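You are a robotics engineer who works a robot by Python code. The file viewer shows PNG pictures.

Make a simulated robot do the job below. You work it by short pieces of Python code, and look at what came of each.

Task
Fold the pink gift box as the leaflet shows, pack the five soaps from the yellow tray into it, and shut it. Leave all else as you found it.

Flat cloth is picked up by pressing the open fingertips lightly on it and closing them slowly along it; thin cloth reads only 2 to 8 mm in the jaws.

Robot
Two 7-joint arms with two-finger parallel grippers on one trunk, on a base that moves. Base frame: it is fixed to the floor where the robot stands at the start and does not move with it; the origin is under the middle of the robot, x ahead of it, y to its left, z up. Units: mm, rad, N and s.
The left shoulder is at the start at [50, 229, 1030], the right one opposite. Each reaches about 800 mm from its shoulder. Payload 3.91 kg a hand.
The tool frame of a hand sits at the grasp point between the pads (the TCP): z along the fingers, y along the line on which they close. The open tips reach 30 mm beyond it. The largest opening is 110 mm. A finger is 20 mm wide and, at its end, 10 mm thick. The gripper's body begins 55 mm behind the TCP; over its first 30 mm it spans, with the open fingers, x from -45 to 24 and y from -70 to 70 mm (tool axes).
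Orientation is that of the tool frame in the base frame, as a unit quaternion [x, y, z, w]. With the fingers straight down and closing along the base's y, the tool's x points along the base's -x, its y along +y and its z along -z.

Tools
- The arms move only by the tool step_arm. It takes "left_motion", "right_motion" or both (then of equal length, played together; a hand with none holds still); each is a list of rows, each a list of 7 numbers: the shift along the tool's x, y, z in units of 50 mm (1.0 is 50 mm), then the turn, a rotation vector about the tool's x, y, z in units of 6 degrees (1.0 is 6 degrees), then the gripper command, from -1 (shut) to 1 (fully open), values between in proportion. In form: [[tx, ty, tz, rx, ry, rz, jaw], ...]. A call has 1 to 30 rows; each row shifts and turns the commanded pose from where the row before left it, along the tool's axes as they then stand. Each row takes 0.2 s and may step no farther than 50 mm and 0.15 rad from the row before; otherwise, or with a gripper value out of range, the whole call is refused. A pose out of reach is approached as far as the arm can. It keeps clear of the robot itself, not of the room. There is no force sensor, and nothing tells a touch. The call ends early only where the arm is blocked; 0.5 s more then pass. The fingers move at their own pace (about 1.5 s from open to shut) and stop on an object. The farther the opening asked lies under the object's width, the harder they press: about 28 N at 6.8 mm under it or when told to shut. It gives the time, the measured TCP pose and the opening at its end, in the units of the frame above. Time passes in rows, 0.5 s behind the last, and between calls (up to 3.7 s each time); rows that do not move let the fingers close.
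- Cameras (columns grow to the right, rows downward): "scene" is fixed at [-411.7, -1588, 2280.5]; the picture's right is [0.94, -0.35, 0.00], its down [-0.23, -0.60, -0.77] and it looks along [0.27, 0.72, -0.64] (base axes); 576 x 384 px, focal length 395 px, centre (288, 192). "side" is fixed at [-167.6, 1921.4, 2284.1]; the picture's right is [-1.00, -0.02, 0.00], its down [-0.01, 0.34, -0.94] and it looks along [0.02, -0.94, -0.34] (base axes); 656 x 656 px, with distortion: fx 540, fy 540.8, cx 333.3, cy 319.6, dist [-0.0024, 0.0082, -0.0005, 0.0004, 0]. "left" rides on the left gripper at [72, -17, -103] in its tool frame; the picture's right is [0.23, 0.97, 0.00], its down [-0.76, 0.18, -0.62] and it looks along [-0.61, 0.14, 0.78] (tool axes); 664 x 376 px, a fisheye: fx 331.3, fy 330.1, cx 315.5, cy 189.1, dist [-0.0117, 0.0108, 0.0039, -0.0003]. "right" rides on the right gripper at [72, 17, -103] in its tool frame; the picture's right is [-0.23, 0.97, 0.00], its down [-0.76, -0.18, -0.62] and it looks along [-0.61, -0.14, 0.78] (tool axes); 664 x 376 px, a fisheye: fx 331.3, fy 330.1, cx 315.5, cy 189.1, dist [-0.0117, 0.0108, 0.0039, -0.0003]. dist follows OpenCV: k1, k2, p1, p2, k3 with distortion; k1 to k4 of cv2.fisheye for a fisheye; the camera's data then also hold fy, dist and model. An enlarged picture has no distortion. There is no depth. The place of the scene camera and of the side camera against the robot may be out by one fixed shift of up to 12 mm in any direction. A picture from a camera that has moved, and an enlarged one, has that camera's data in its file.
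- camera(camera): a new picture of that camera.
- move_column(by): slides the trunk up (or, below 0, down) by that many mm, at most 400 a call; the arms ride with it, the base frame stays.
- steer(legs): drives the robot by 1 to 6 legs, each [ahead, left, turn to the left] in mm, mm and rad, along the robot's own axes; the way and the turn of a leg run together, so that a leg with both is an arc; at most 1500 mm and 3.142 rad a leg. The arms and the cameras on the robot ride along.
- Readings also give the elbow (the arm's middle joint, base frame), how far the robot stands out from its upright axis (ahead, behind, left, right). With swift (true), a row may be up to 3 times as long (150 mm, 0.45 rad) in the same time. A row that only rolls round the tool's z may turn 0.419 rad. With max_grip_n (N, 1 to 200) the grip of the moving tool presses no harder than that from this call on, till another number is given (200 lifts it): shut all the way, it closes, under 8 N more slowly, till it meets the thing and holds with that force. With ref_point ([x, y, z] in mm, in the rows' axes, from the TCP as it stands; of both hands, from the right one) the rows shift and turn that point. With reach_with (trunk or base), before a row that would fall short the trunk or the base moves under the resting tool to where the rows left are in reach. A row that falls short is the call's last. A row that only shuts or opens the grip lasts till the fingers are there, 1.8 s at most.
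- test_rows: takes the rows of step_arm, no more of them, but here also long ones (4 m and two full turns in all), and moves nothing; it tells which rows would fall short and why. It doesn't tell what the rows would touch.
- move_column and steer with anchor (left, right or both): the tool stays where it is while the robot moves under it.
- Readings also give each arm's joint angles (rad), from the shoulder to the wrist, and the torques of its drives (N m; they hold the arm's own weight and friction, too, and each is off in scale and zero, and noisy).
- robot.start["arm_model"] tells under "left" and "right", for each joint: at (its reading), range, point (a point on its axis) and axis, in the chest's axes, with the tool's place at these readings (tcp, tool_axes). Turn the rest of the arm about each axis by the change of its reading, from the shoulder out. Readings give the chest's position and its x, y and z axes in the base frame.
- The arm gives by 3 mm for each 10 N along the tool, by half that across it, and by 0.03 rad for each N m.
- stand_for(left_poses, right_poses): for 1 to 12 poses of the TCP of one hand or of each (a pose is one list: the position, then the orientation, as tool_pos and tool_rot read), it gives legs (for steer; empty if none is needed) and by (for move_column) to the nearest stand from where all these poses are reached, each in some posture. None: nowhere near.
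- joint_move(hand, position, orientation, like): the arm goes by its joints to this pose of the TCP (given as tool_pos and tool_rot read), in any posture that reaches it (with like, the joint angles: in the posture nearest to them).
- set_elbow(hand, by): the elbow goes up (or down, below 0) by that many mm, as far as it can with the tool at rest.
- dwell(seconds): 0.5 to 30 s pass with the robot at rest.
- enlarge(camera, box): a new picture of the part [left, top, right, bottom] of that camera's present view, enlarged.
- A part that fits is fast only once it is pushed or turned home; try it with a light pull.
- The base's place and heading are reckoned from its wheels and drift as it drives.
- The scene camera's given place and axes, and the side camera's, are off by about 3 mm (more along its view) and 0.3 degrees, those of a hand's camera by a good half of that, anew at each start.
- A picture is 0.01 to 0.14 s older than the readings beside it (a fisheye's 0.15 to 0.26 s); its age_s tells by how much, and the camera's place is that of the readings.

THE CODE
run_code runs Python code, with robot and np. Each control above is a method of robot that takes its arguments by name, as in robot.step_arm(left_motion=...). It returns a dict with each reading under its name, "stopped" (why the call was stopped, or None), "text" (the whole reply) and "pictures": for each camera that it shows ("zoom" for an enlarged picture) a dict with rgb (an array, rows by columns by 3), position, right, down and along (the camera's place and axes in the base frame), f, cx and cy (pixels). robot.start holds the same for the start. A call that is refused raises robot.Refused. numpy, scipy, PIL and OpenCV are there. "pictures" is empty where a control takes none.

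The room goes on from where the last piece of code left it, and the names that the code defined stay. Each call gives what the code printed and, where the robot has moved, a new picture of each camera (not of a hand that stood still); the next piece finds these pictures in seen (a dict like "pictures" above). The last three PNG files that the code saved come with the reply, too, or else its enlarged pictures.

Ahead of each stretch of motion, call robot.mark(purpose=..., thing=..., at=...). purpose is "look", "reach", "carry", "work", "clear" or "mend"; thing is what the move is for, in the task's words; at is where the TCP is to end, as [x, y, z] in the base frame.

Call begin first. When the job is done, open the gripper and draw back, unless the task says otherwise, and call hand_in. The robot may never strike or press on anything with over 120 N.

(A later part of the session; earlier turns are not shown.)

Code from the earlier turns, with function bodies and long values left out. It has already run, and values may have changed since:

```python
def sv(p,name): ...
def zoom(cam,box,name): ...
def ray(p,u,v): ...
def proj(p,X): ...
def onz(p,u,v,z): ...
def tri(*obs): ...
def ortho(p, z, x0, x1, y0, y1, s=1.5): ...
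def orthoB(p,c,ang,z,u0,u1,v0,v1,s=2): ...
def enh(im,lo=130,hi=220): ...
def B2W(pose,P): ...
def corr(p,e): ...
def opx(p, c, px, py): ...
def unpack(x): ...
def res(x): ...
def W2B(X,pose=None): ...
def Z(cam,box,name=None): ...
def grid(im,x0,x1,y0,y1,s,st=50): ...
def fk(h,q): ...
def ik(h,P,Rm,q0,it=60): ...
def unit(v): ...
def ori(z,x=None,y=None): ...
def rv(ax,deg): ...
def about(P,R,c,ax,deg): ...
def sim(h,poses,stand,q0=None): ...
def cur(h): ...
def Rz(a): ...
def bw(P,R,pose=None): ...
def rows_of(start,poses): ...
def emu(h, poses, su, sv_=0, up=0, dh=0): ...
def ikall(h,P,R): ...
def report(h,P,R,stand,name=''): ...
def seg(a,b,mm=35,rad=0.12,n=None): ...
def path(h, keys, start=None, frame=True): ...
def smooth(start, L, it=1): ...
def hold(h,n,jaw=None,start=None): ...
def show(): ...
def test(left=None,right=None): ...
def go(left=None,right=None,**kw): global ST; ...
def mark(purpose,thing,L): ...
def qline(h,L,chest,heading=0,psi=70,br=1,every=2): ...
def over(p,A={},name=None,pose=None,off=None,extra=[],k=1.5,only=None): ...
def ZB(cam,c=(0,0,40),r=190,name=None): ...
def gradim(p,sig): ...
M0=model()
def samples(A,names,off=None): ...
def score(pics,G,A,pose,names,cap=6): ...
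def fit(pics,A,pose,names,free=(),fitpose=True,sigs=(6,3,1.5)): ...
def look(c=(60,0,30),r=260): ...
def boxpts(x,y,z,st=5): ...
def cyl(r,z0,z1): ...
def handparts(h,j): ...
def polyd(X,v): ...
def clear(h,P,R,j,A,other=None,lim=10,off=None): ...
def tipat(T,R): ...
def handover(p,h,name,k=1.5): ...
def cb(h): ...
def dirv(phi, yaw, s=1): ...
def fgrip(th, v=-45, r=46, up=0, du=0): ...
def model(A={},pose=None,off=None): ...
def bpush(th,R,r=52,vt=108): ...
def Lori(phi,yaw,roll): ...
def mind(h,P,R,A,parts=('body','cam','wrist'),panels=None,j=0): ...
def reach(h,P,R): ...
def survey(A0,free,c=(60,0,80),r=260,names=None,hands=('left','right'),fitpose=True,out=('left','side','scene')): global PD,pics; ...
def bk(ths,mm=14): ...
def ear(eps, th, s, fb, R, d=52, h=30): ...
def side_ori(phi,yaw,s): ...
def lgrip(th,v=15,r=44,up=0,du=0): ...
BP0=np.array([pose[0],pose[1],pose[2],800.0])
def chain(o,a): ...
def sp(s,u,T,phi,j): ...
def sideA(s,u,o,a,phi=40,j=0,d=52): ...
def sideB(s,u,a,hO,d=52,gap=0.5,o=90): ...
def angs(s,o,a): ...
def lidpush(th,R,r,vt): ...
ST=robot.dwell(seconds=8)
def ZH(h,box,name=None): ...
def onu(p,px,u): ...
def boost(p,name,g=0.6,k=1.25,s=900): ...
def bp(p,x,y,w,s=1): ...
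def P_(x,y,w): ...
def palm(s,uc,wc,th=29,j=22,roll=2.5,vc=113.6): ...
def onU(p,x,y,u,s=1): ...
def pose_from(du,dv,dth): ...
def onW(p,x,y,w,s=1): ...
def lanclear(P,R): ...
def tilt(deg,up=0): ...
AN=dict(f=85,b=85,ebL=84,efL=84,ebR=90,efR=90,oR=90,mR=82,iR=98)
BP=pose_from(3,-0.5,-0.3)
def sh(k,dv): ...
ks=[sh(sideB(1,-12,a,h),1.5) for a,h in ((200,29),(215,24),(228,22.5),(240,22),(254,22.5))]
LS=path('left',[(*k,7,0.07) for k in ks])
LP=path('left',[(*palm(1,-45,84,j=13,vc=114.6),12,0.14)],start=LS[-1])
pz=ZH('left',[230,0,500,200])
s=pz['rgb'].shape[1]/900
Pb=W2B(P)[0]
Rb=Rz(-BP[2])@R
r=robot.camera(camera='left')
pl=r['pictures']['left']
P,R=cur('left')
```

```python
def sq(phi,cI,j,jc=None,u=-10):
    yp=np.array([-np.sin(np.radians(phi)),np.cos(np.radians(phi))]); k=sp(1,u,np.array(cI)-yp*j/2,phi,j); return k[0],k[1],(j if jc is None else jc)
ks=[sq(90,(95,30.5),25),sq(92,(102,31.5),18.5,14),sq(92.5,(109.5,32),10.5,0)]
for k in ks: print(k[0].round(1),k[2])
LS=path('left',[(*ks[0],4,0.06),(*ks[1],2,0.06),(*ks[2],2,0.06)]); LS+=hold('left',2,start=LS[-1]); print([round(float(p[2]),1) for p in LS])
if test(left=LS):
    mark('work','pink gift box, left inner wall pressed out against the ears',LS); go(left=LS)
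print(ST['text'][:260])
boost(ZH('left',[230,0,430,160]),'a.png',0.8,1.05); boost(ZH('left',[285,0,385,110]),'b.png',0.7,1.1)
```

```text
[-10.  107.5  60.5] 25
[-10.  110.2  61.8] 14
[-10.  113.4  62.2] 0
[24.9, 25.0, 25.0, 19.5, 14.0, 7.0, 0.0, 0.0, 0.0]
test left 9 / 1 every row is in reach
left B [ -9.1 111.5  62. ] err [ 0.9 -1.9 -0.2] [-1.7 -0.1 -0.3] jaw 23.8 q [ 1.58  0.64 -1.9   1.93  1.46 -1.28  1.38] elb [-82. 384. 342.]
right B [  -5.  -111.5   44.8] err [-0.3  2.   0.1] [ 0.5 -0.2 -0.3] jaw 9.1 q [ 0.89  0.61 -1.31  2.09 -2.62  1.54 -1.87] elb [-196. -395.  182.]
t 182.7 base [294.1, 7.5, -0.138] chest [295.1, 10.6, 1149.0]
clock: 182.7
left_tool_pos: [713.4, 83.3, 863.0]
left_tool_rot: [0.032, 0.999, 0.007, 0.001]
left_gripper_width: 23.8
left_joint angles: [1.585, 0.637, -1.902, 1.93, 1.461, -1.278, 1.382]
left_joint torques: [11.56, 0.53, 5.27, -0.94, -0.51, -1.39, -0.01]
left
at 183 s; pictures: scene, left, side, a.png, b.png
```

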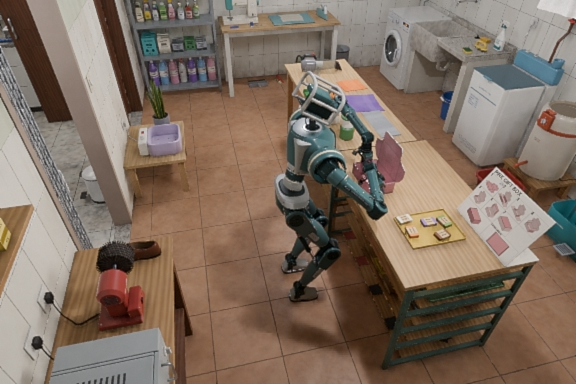

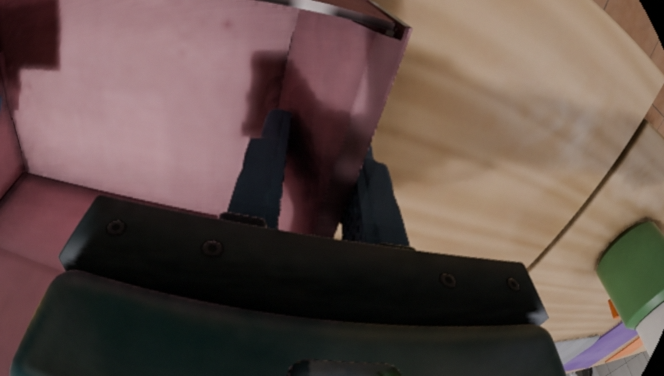

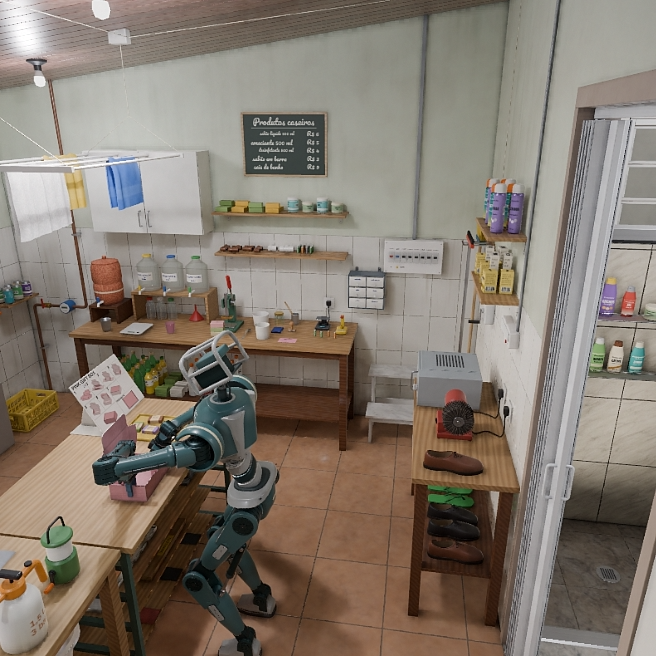

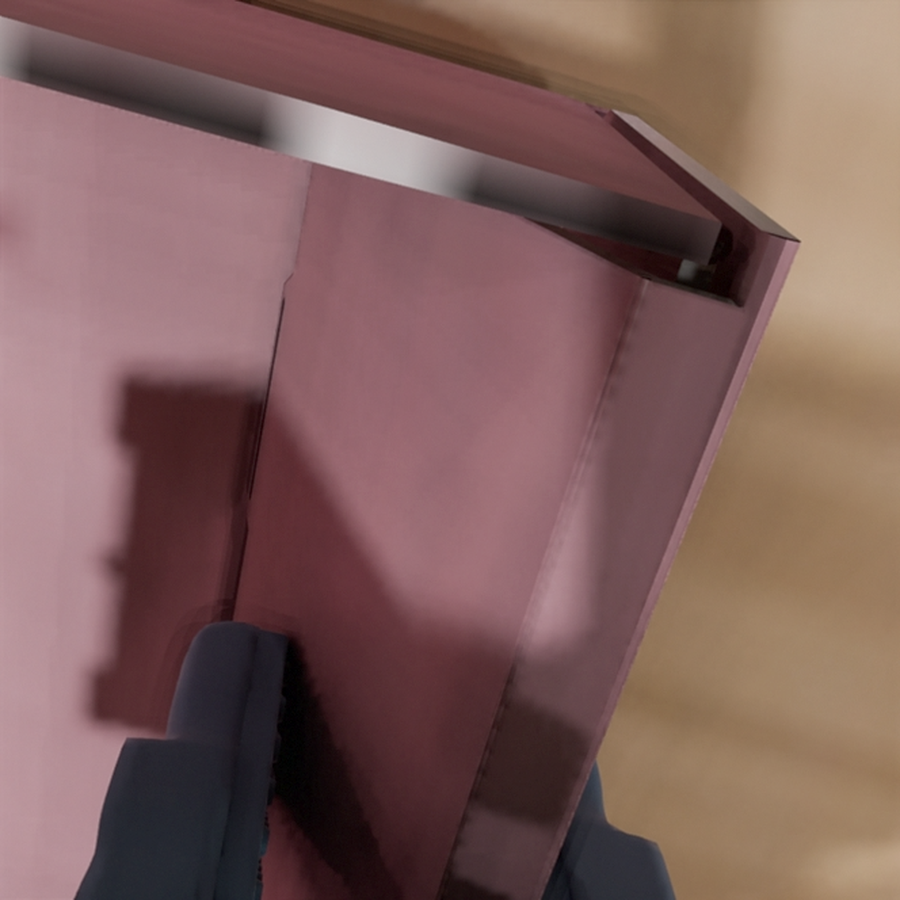

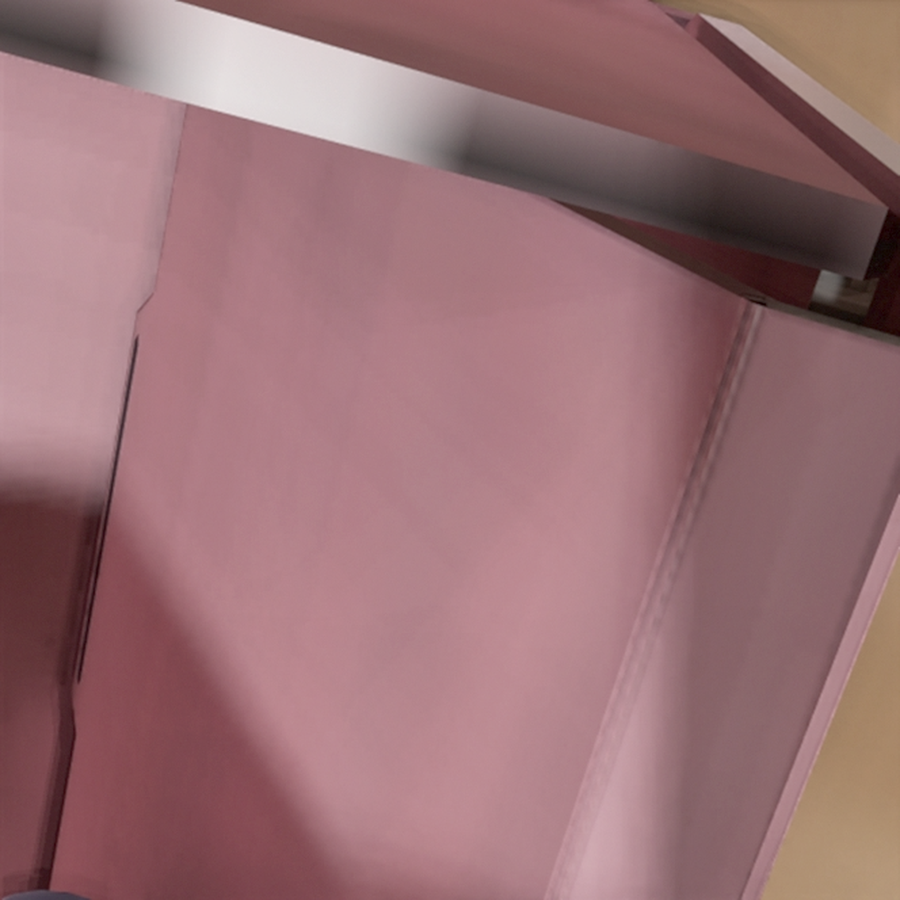

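```python
k0=sq(93.5,(86,8),39)
L0=path('left',[(*sq(92.5,(93,29),30),5),(*k0,8)])
L1=path('left',[(*sq(93.5,(92,8),31,27),5),(*sq(93.5,(98,8.4),25,16),5),(*sq(93.5,(104,8.8),19,5),5),(*sq(93.5,(109.9,9.2),12.8,0),2)],start=L0[-1]); L1+=hold('left',2,start=L1[-1])
for P,R,j in L0+L1: print(W2B(P)[0].round(1),round(float(j),1))
if test(left=L0+L1):
    mark('mend','pink gift box, left inner wall: tabs bind on the floor',L1); go(left=L0+L1)
print(ST['text'][:60])
boost(ZH('left',[230,0,430,160]),'a.png',0.8,1.05); boost(ZH('left',[285,0,385,110]),'b.png',0.7,1.1)
```

```text
[-10.  110.1  60.9] 15.0
[-10.  106.7  59.6] 30.0
[-10.  105.7  52.8] 33.0
[-10.  104.6  46. ] 36.0
[-10.  103.6  39.1] 39.0
[-10.  105.6  38.9] 27.0
[-10.  108.6  39.1] 16.0
[-10.  111.7  39.3] 5.0
[-10.  113.1  39.4] 2.5
[-10.  114.5  39.5] 0.0
[-10.  114.5  39.5] 0.0
[-10.  114.5  39.5] 0.0
test left 12 / 1 every row is in reach
left B [-10.3 115.9  39.5] err [-0.3  1.5 -0. ] [-2.1 -0.1  0.1] jaw 9.2 q [ 1.54  0.63 -1.92  1.91  1.41 -1.26  1.39] elb [-82. 386. 332.]
right B [  -6.  -114.1   44.2] err [-1.4 -0.6 -0.5] [-0.4 -0.2 -0.3] jaw 9.0 q [ 0.89  0.61 -1.32  2.09 -2.62  1.55 -1.88] elb [-193. -396.  182.]
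t 185.4 base [294.1, 7.5, -0.138] chest [294.9, 10.9, 1149.0]
clock: 185.4
left_tool_pos: [712.5, 87.8, 840.5]
left_tool_r
at 185 s; pictures: scene, right, left, side, a.png, b.png
```

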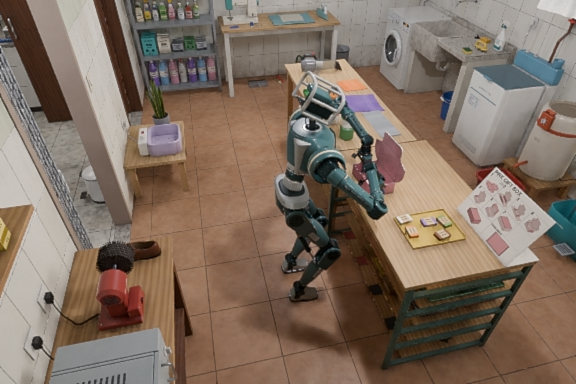

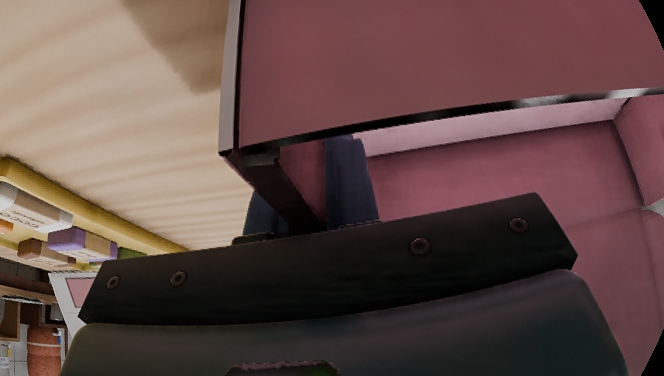

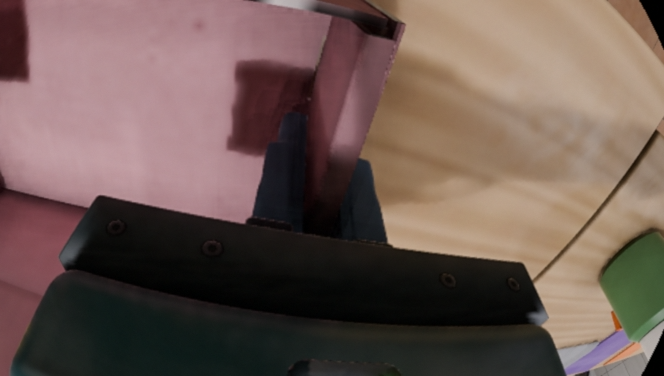

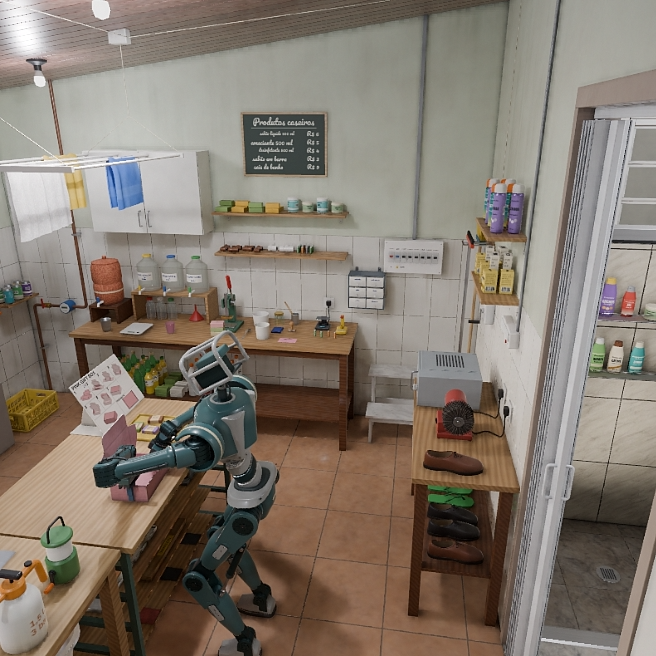

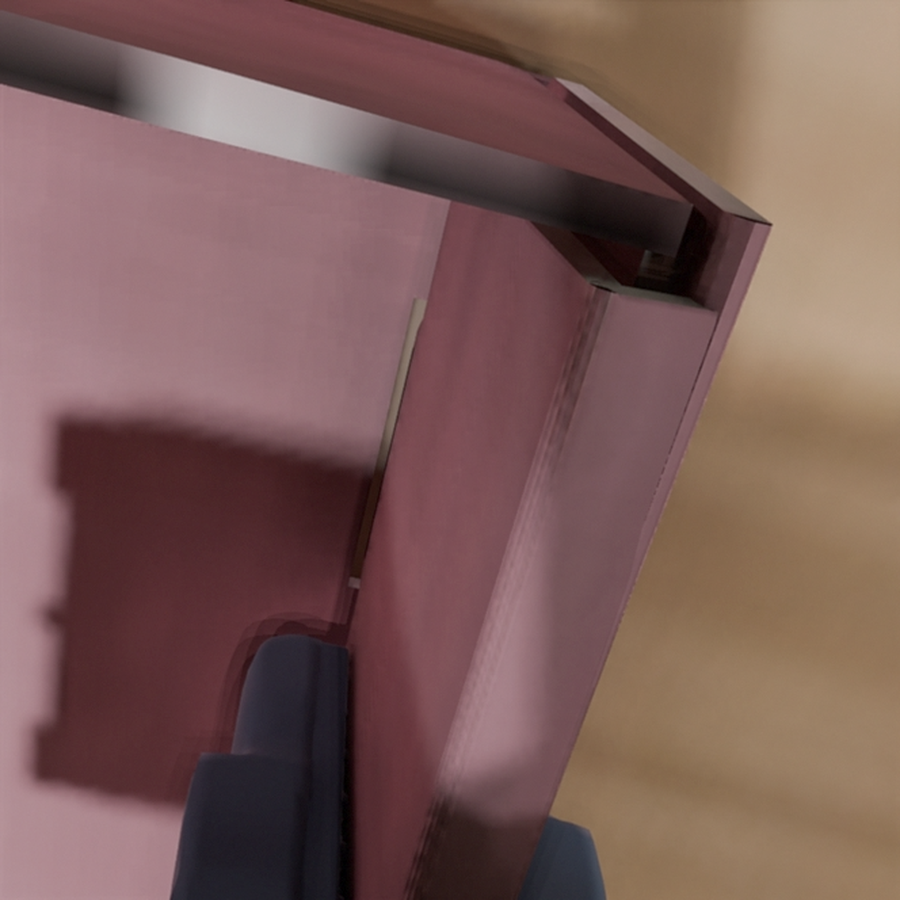

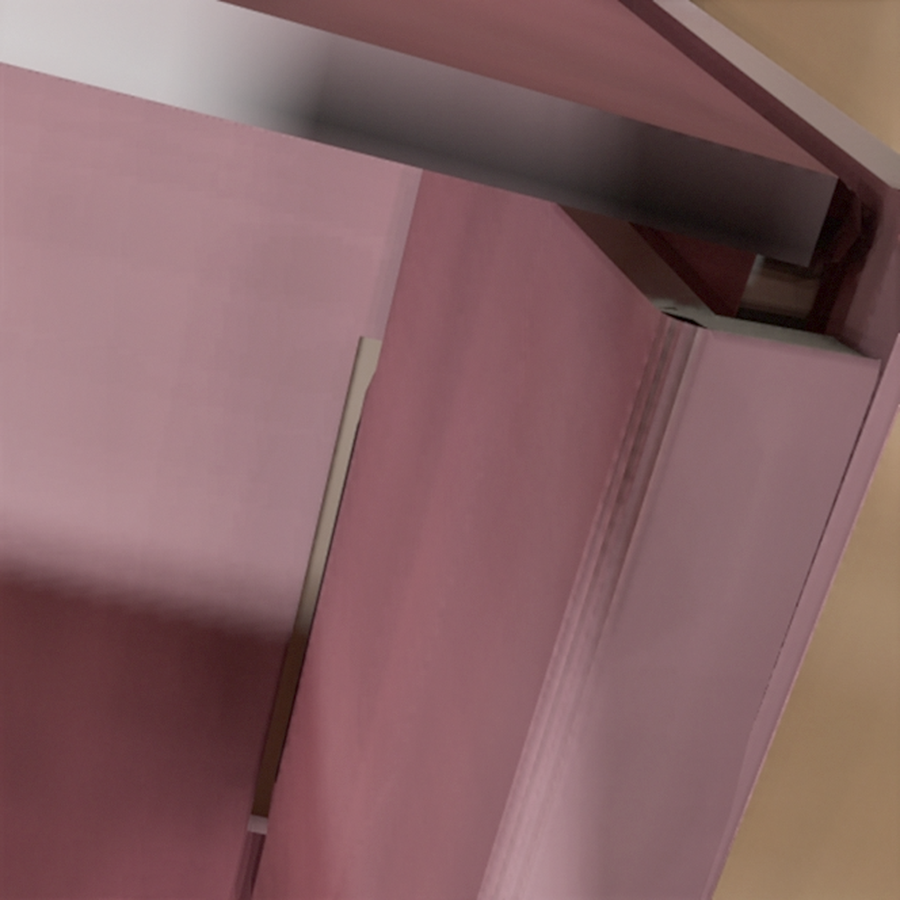

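```python
L0=hold('left',1,13.5)
L0+=path('left',[(*palm(1,-52,82,j=13.5,vc=115.0),12,0.13)],start=L0[-1])
L1=hold('left',2,0,start=L0[-1]); L1+=path('left',[(*palm(1,-52,60,j=0,vc=115.0),5)],start=L1[-1]); L1+=hold('left',1,start=L1[-1])
for P,R,j in L0+L1[:4]: print(W2B(P)[0].round(1),round(float(j),1),clear('left',W2B(P)[0],Rz(-BP[2])@R,13,dict(AN,f=89,b=87,ebL=90,efL=90,oL=90,mL=72,iL=108),other=cb('right'),lim=5))
if test(left=L0+L1):
    mark('work','pink gift box, left inner wall: top pressed down so the tabs drop',L1); go(left=L0)
    boost(ZH('left',[230,80,480,260]),'a.png',0.7,1.1,700)
    go(left=L1,max_grip_n=9)
    boost(ZH('left',[230,80,480,260]),'b.png',0.7,1.1,700)
print(ST['text'][:60])
```

```text
[-10.  114.5  39.5] 13.5 f+/efL 4, f+/oL 0, f-/efL 3, f-/ebL 5, f-/iL -1
[ -8.8 114.6  40.9] 13.5 f+/efL 4, f+/oL 1, f-/efL 3, f-/ebL 3, f-/iL -1
[ -7.6 114.7  42.3] 13.5 f+/efL 4, f+/oL 1, f-/efL 3, f-/ebL 3, f-/iL -1
[ -6.4 114.9  43.7] 13.5 f+/efL 5, f+/oL 2, f-/efL 3, f-/ebL 3, f-/iL -1
[ -5.2 115.   45.1] 13.5 f+/oL 2, f-/efL 3, f-/ebL 3, f-/iL -1, body/iL 3
[ -5.2 115.   45.1] 0.0 f+/oL 2, f-/efL 3, f-/ebL 3, f-/iL -1, body/iL 3
[ -5.2 115.   45.1] 0.0 f+/oL 2, f-/efL 3, f-/ebL 3, f-/iL -1, body/iL 3
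[ -5.2 115.   40.7] 0.0 f+/efL 5, f+/oL 2, f-/efL 3, f-/ebL 3, f-/iL -1, body/oL 1, body/iL 1
[ -5.2 115.   36.3] 0.0 f+/efL 5, f+/oL 1, f-/table 5, f-/base 2, f-/efL 3, f-/ebL 3, f-/iL -1, body/efL 1, body/oL 0, body/iL 1
test left 13 / 1 every row is in reach
left B [ -4.7 115.9  45.1] err [0.6 0.9 0. ] [-0.1  0.1  0. ] jaw 13.5 q [ 1.54  0.62 -2.06  2.17  0.74 -1.32  1.85] elb [-83. 383. 334.]
right B [  -5.  -112.4   44.5] err [-0.4  1.2 -0.2] [-0.1 -0.2  0.5] jaw 9.0 q [ 0.89  0.61 -1.32  2.09 -2.62  1.53 -1.88] elb [-198. -396.  185.]
t 187.0 base [294.1, 7.5, -0.138] chest [294.8, 10.3, 1150.6]
left B [ -5.3 116.1  35.5] err [-0.   1.1 12.4] [-1.   0.6 -0.4] jaw 10.1 q [ 1.54  0.62 -2.08  2.16  0.73 -1.28  1.85] elb [-82. 384. 327.]
right B [  -4.3 -112.6   45.3] err [0.3 0.9 0.6] [-0.4 -0.2  0.3] jaw 9.0 q [ 0.89  0.61 -1.32  2.09 -2.61  1.54 -1.89] elb [-195. -398.  182.]
t 189.0 base [294.1, 7.5, -0.136] chest [292.9, 11.6, 1148.1]
clock: 189.0
left_tool_pos: [717.5, 87.7, 836.5]
left_tool_r
at 189 s; pictures: scene, left, side, a.png, b.png
```

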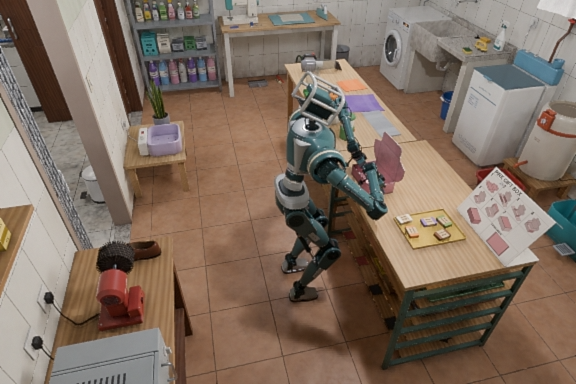

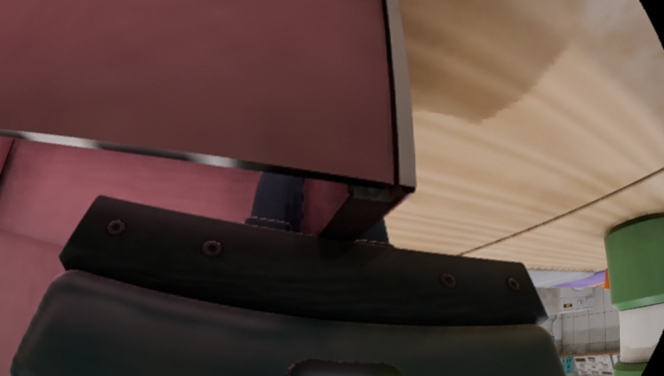

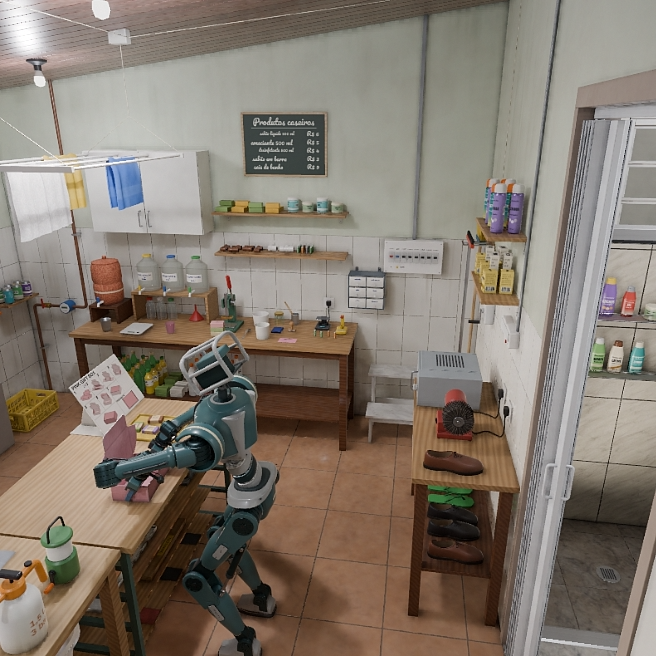

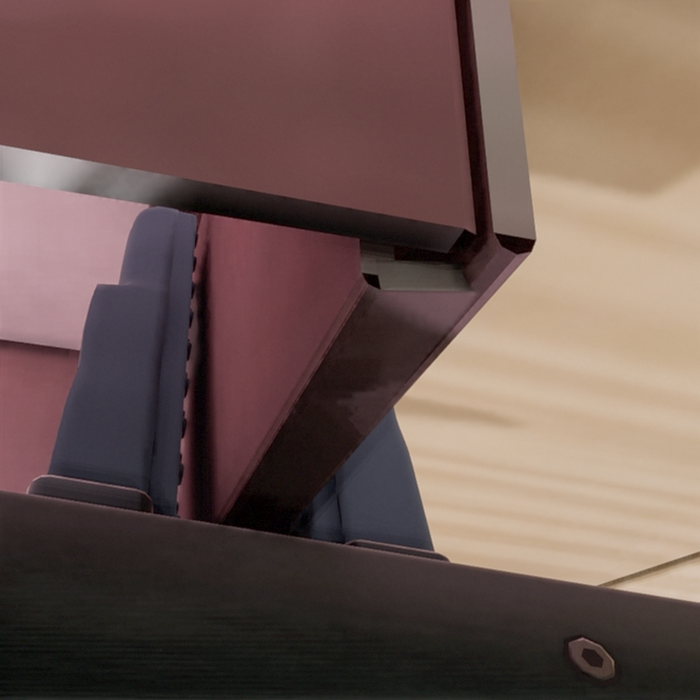

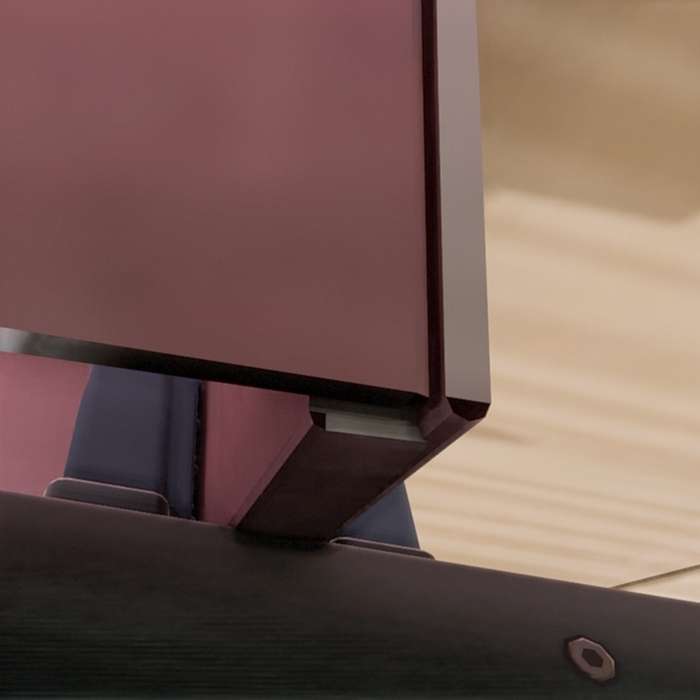

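```python
pL=ZH('left',[335,160,425,230]); boost(pL,'a.png',0.55,1.2,1000)
pR=ZH('right',[210,120,300,190]); boost(pR,'b.png',0.55,1.2,1000)
print(W2B(pL['position'])[0].round(1),W2B(pR['position'])[0].round(1),pL['rgb'].shape,pR['rgb'].shape)
```

```text
[-118.3   98.1   91.7] [-118.8  -98.8   99.9] (664, 664, 3) (664, 664, 3)
at 189 s; pictures: a.png, b.png
```

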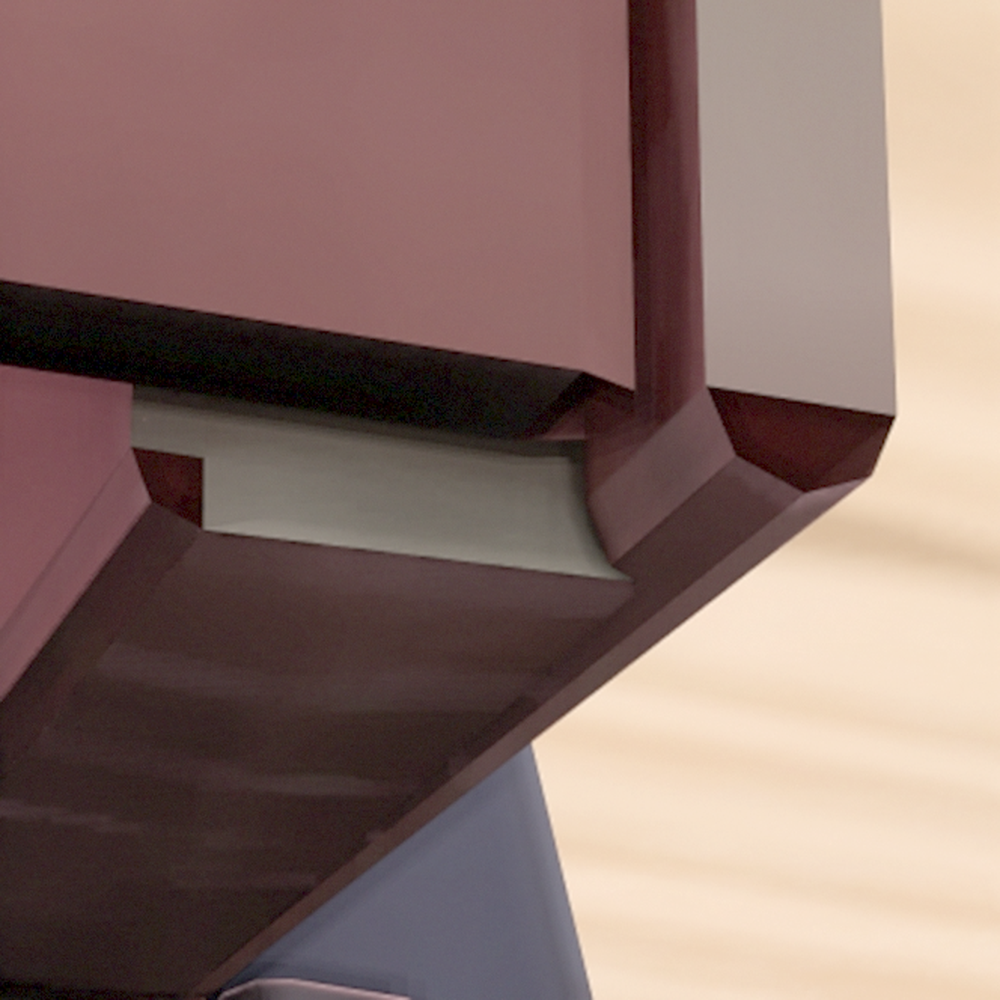

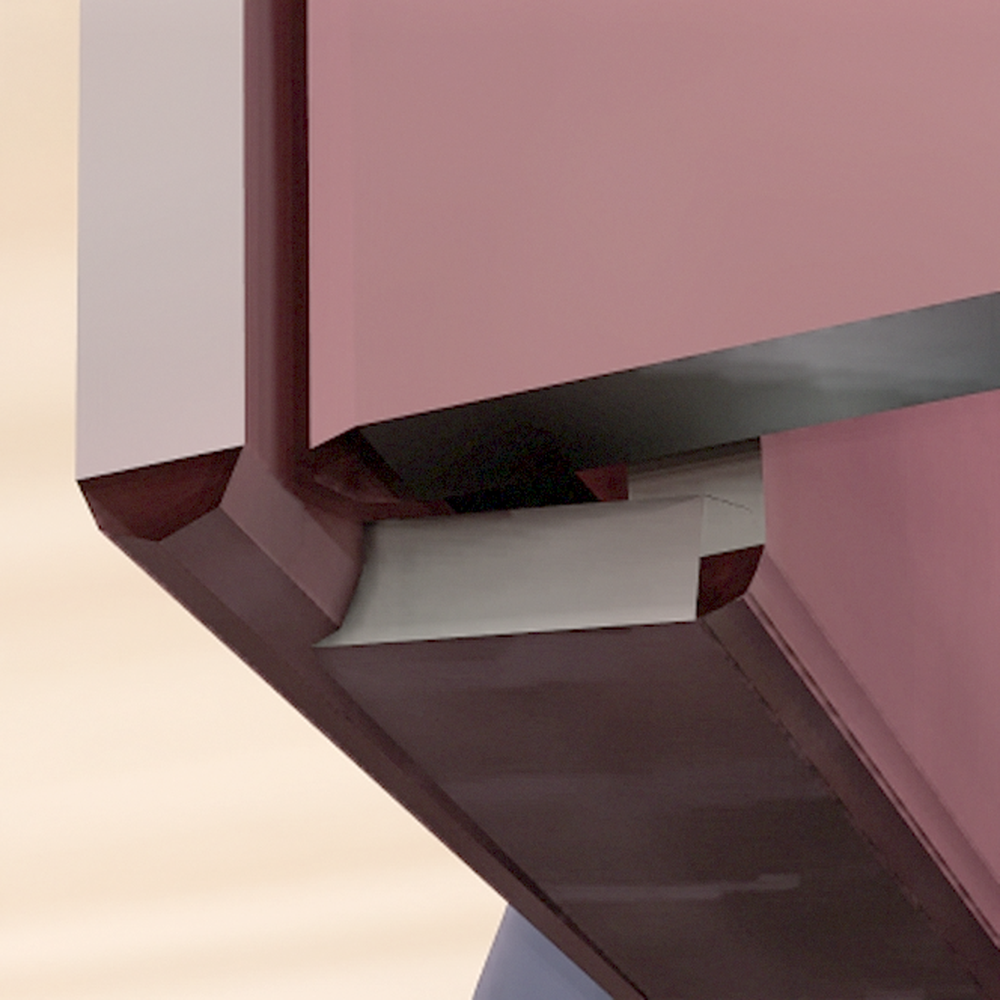

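```python
L=hold('left',2,22)
L+=path('left',[(*palm(1,-49,82,j=22,vc=115.0,roll=0),7)],start=L[-1])
mark('clear','pink gift box, left side wall',L)
go(left=L,max_grip_n=200)
pL=ZH('left',[335,125,425,195]); boost(pL,'a.png',0.55,1.2,1000)
boost(ZH('left',[230,60,480,260]),'b.png',0.7,1.1,700)
```

```text
left B [ -2.6 115.5  44.6] err [-0.4  0.5 -0.4] [-0.1  0.  -0.1] jaw 22.0 q [ 1.55  0.65 -2.06  2.18  0.73 -1.28  1.85] elb [-87. 392. 329.]
right B [  -4.6 -112.4   45.2] err [0.  1.1 0.5] [ 0.1 -0.2  0.1] jaw 9.0 q [ 0.89  0.61 -1.32  2.09 -2.62  1.55 -1.88] elb [-193. -395.  181.]
t 190.8 base [294.1, 7.5, -0.138] chest [293.9, 9.6, 1147.8]
at 191 s; pictures: scene, left, side, a.png, b.png
```

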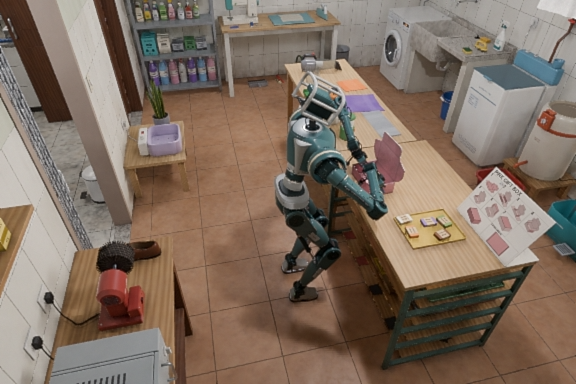

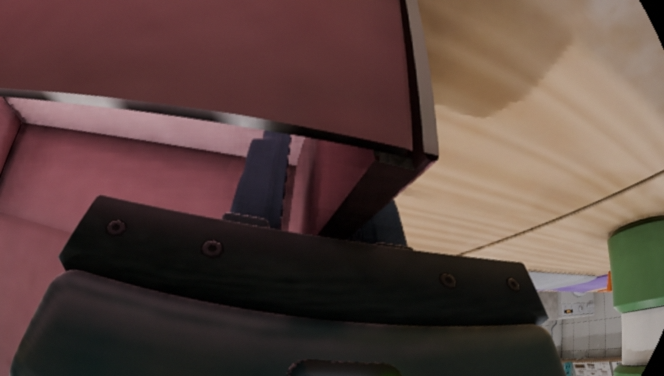

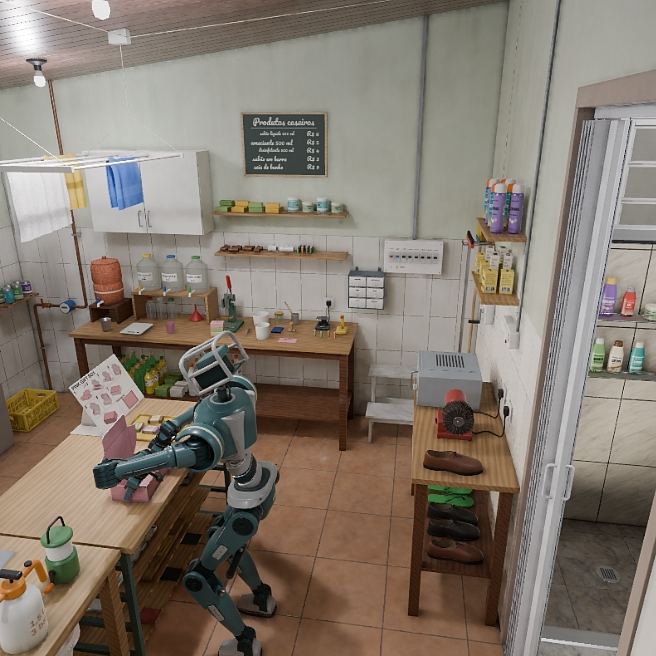

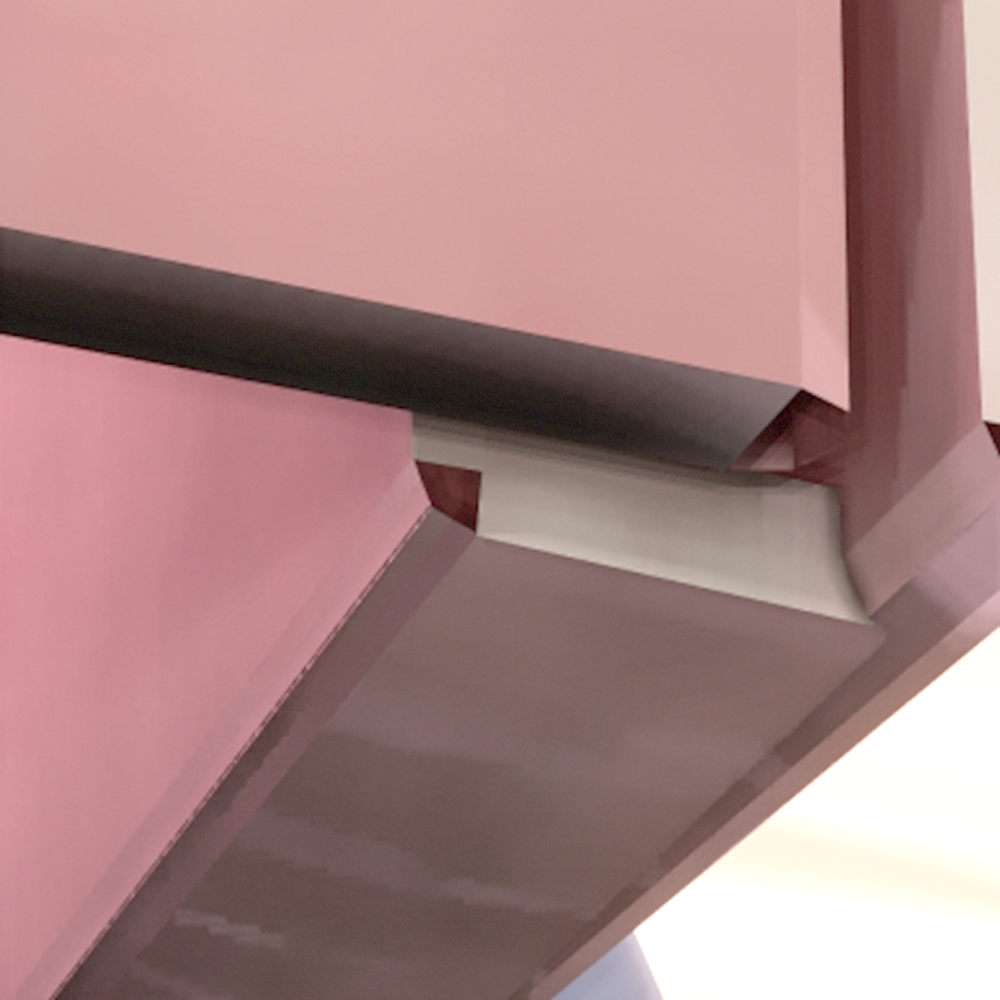

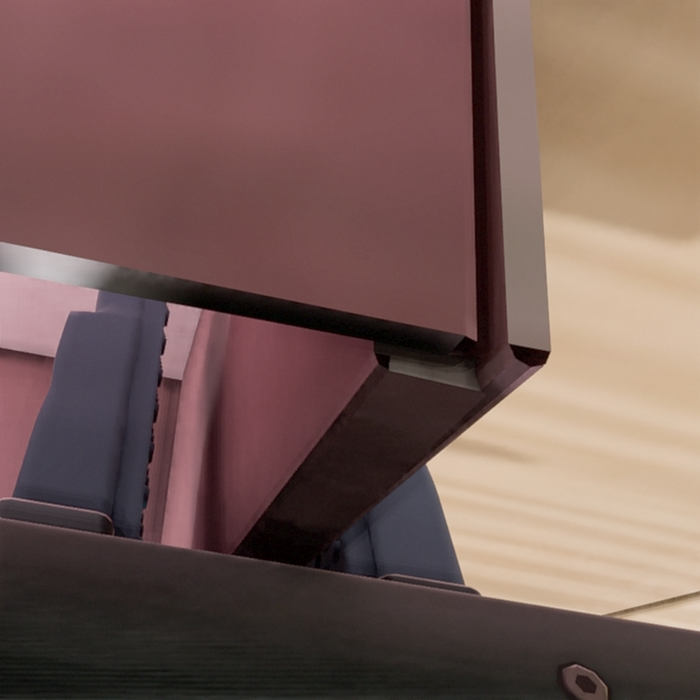

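```python
dh=np.degrees(BP0[2]-BP[2]); print(dh)
SO={}
for n,(u,v,a) in dict(COCO=(94,-324,12),PITANGA=(102,-415,90),LAVANDA=(217,-361,3),BABOSA=(299,-370,103),CASTANHA=(246,-460,17)).items():
    c=W2B(B2W(BP0,[u,v,0]))[0]; SO[n]=(c[0],c[1],a+dh); print(n,np.round(SO[n],1))
print({k:np.round(v,1).tolist() for k,v in M0.items() if k in ('dL','t','lid','iL')})
A,q=survey(dict(AN,f=89,b=87,ebL=90,efL=90,oL=89,mL=93,iL=88),['b','lid'],c=(40,0,130),r=230,hands=(),out=('side','scene'))
```

```text
-8.953942770170052
COCO [  11.2 -351.6    3. ]
PITANGA [   4.9 -442.8   81. ]
LAVANDA [ 126.9 -407.3   -6. ]
BABOSA [ 206.5 -429.    94. ]
CASTANHA [ 140.2 -509.6    8. ]
{'lid': [[149.5, -106.5, 1.4], [299.0, -106.5, 1.4], [299.0, 106.5, 1.4], [149.5, 106.5, 1.4]], 't': [[299.0, -103.0, 1.4], [348.0, -103.0, 1.4], [361.0, -97.0, 1.4], [366.0, -85.0, 1.4], [366.0, 85.0, 1.4], [361.0, 97.0, 1.4], [348.0, 103.0, 1.4], [299.0, 103.0, 1.4]], 'iL': [[-73.5, 198.0, 1.4], [-70.5, 269.0, 1.4], [70.5, 269.0, 1.4], [73.5, 198.0, 1.4]], 'dL': [[152.0, 106.5, 1.4], [157.0, 126.0, 1.4], [178.0, 150.0, 1.4], [214.0, 171.0, 1.4], [269.0, 171.0, 1.4], [292.0, 106.5, 1.4]]}
{'f': 89.0, 'b': 90.0, 'ebL': 90.0, 'efL': 90.0, 'ebR': 90.0, 'efR': 90.0, 'oR': 90.0, 'mR': 82.0, 'iR': 98.0, 'oL': 89.0, 'mL': 93.0, 'iL': 88.0, 'lid': -3.3} pose in box frame [-0.7  1.   0. ] 0.04
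at 191 s; pictures: a.png, b.png
```

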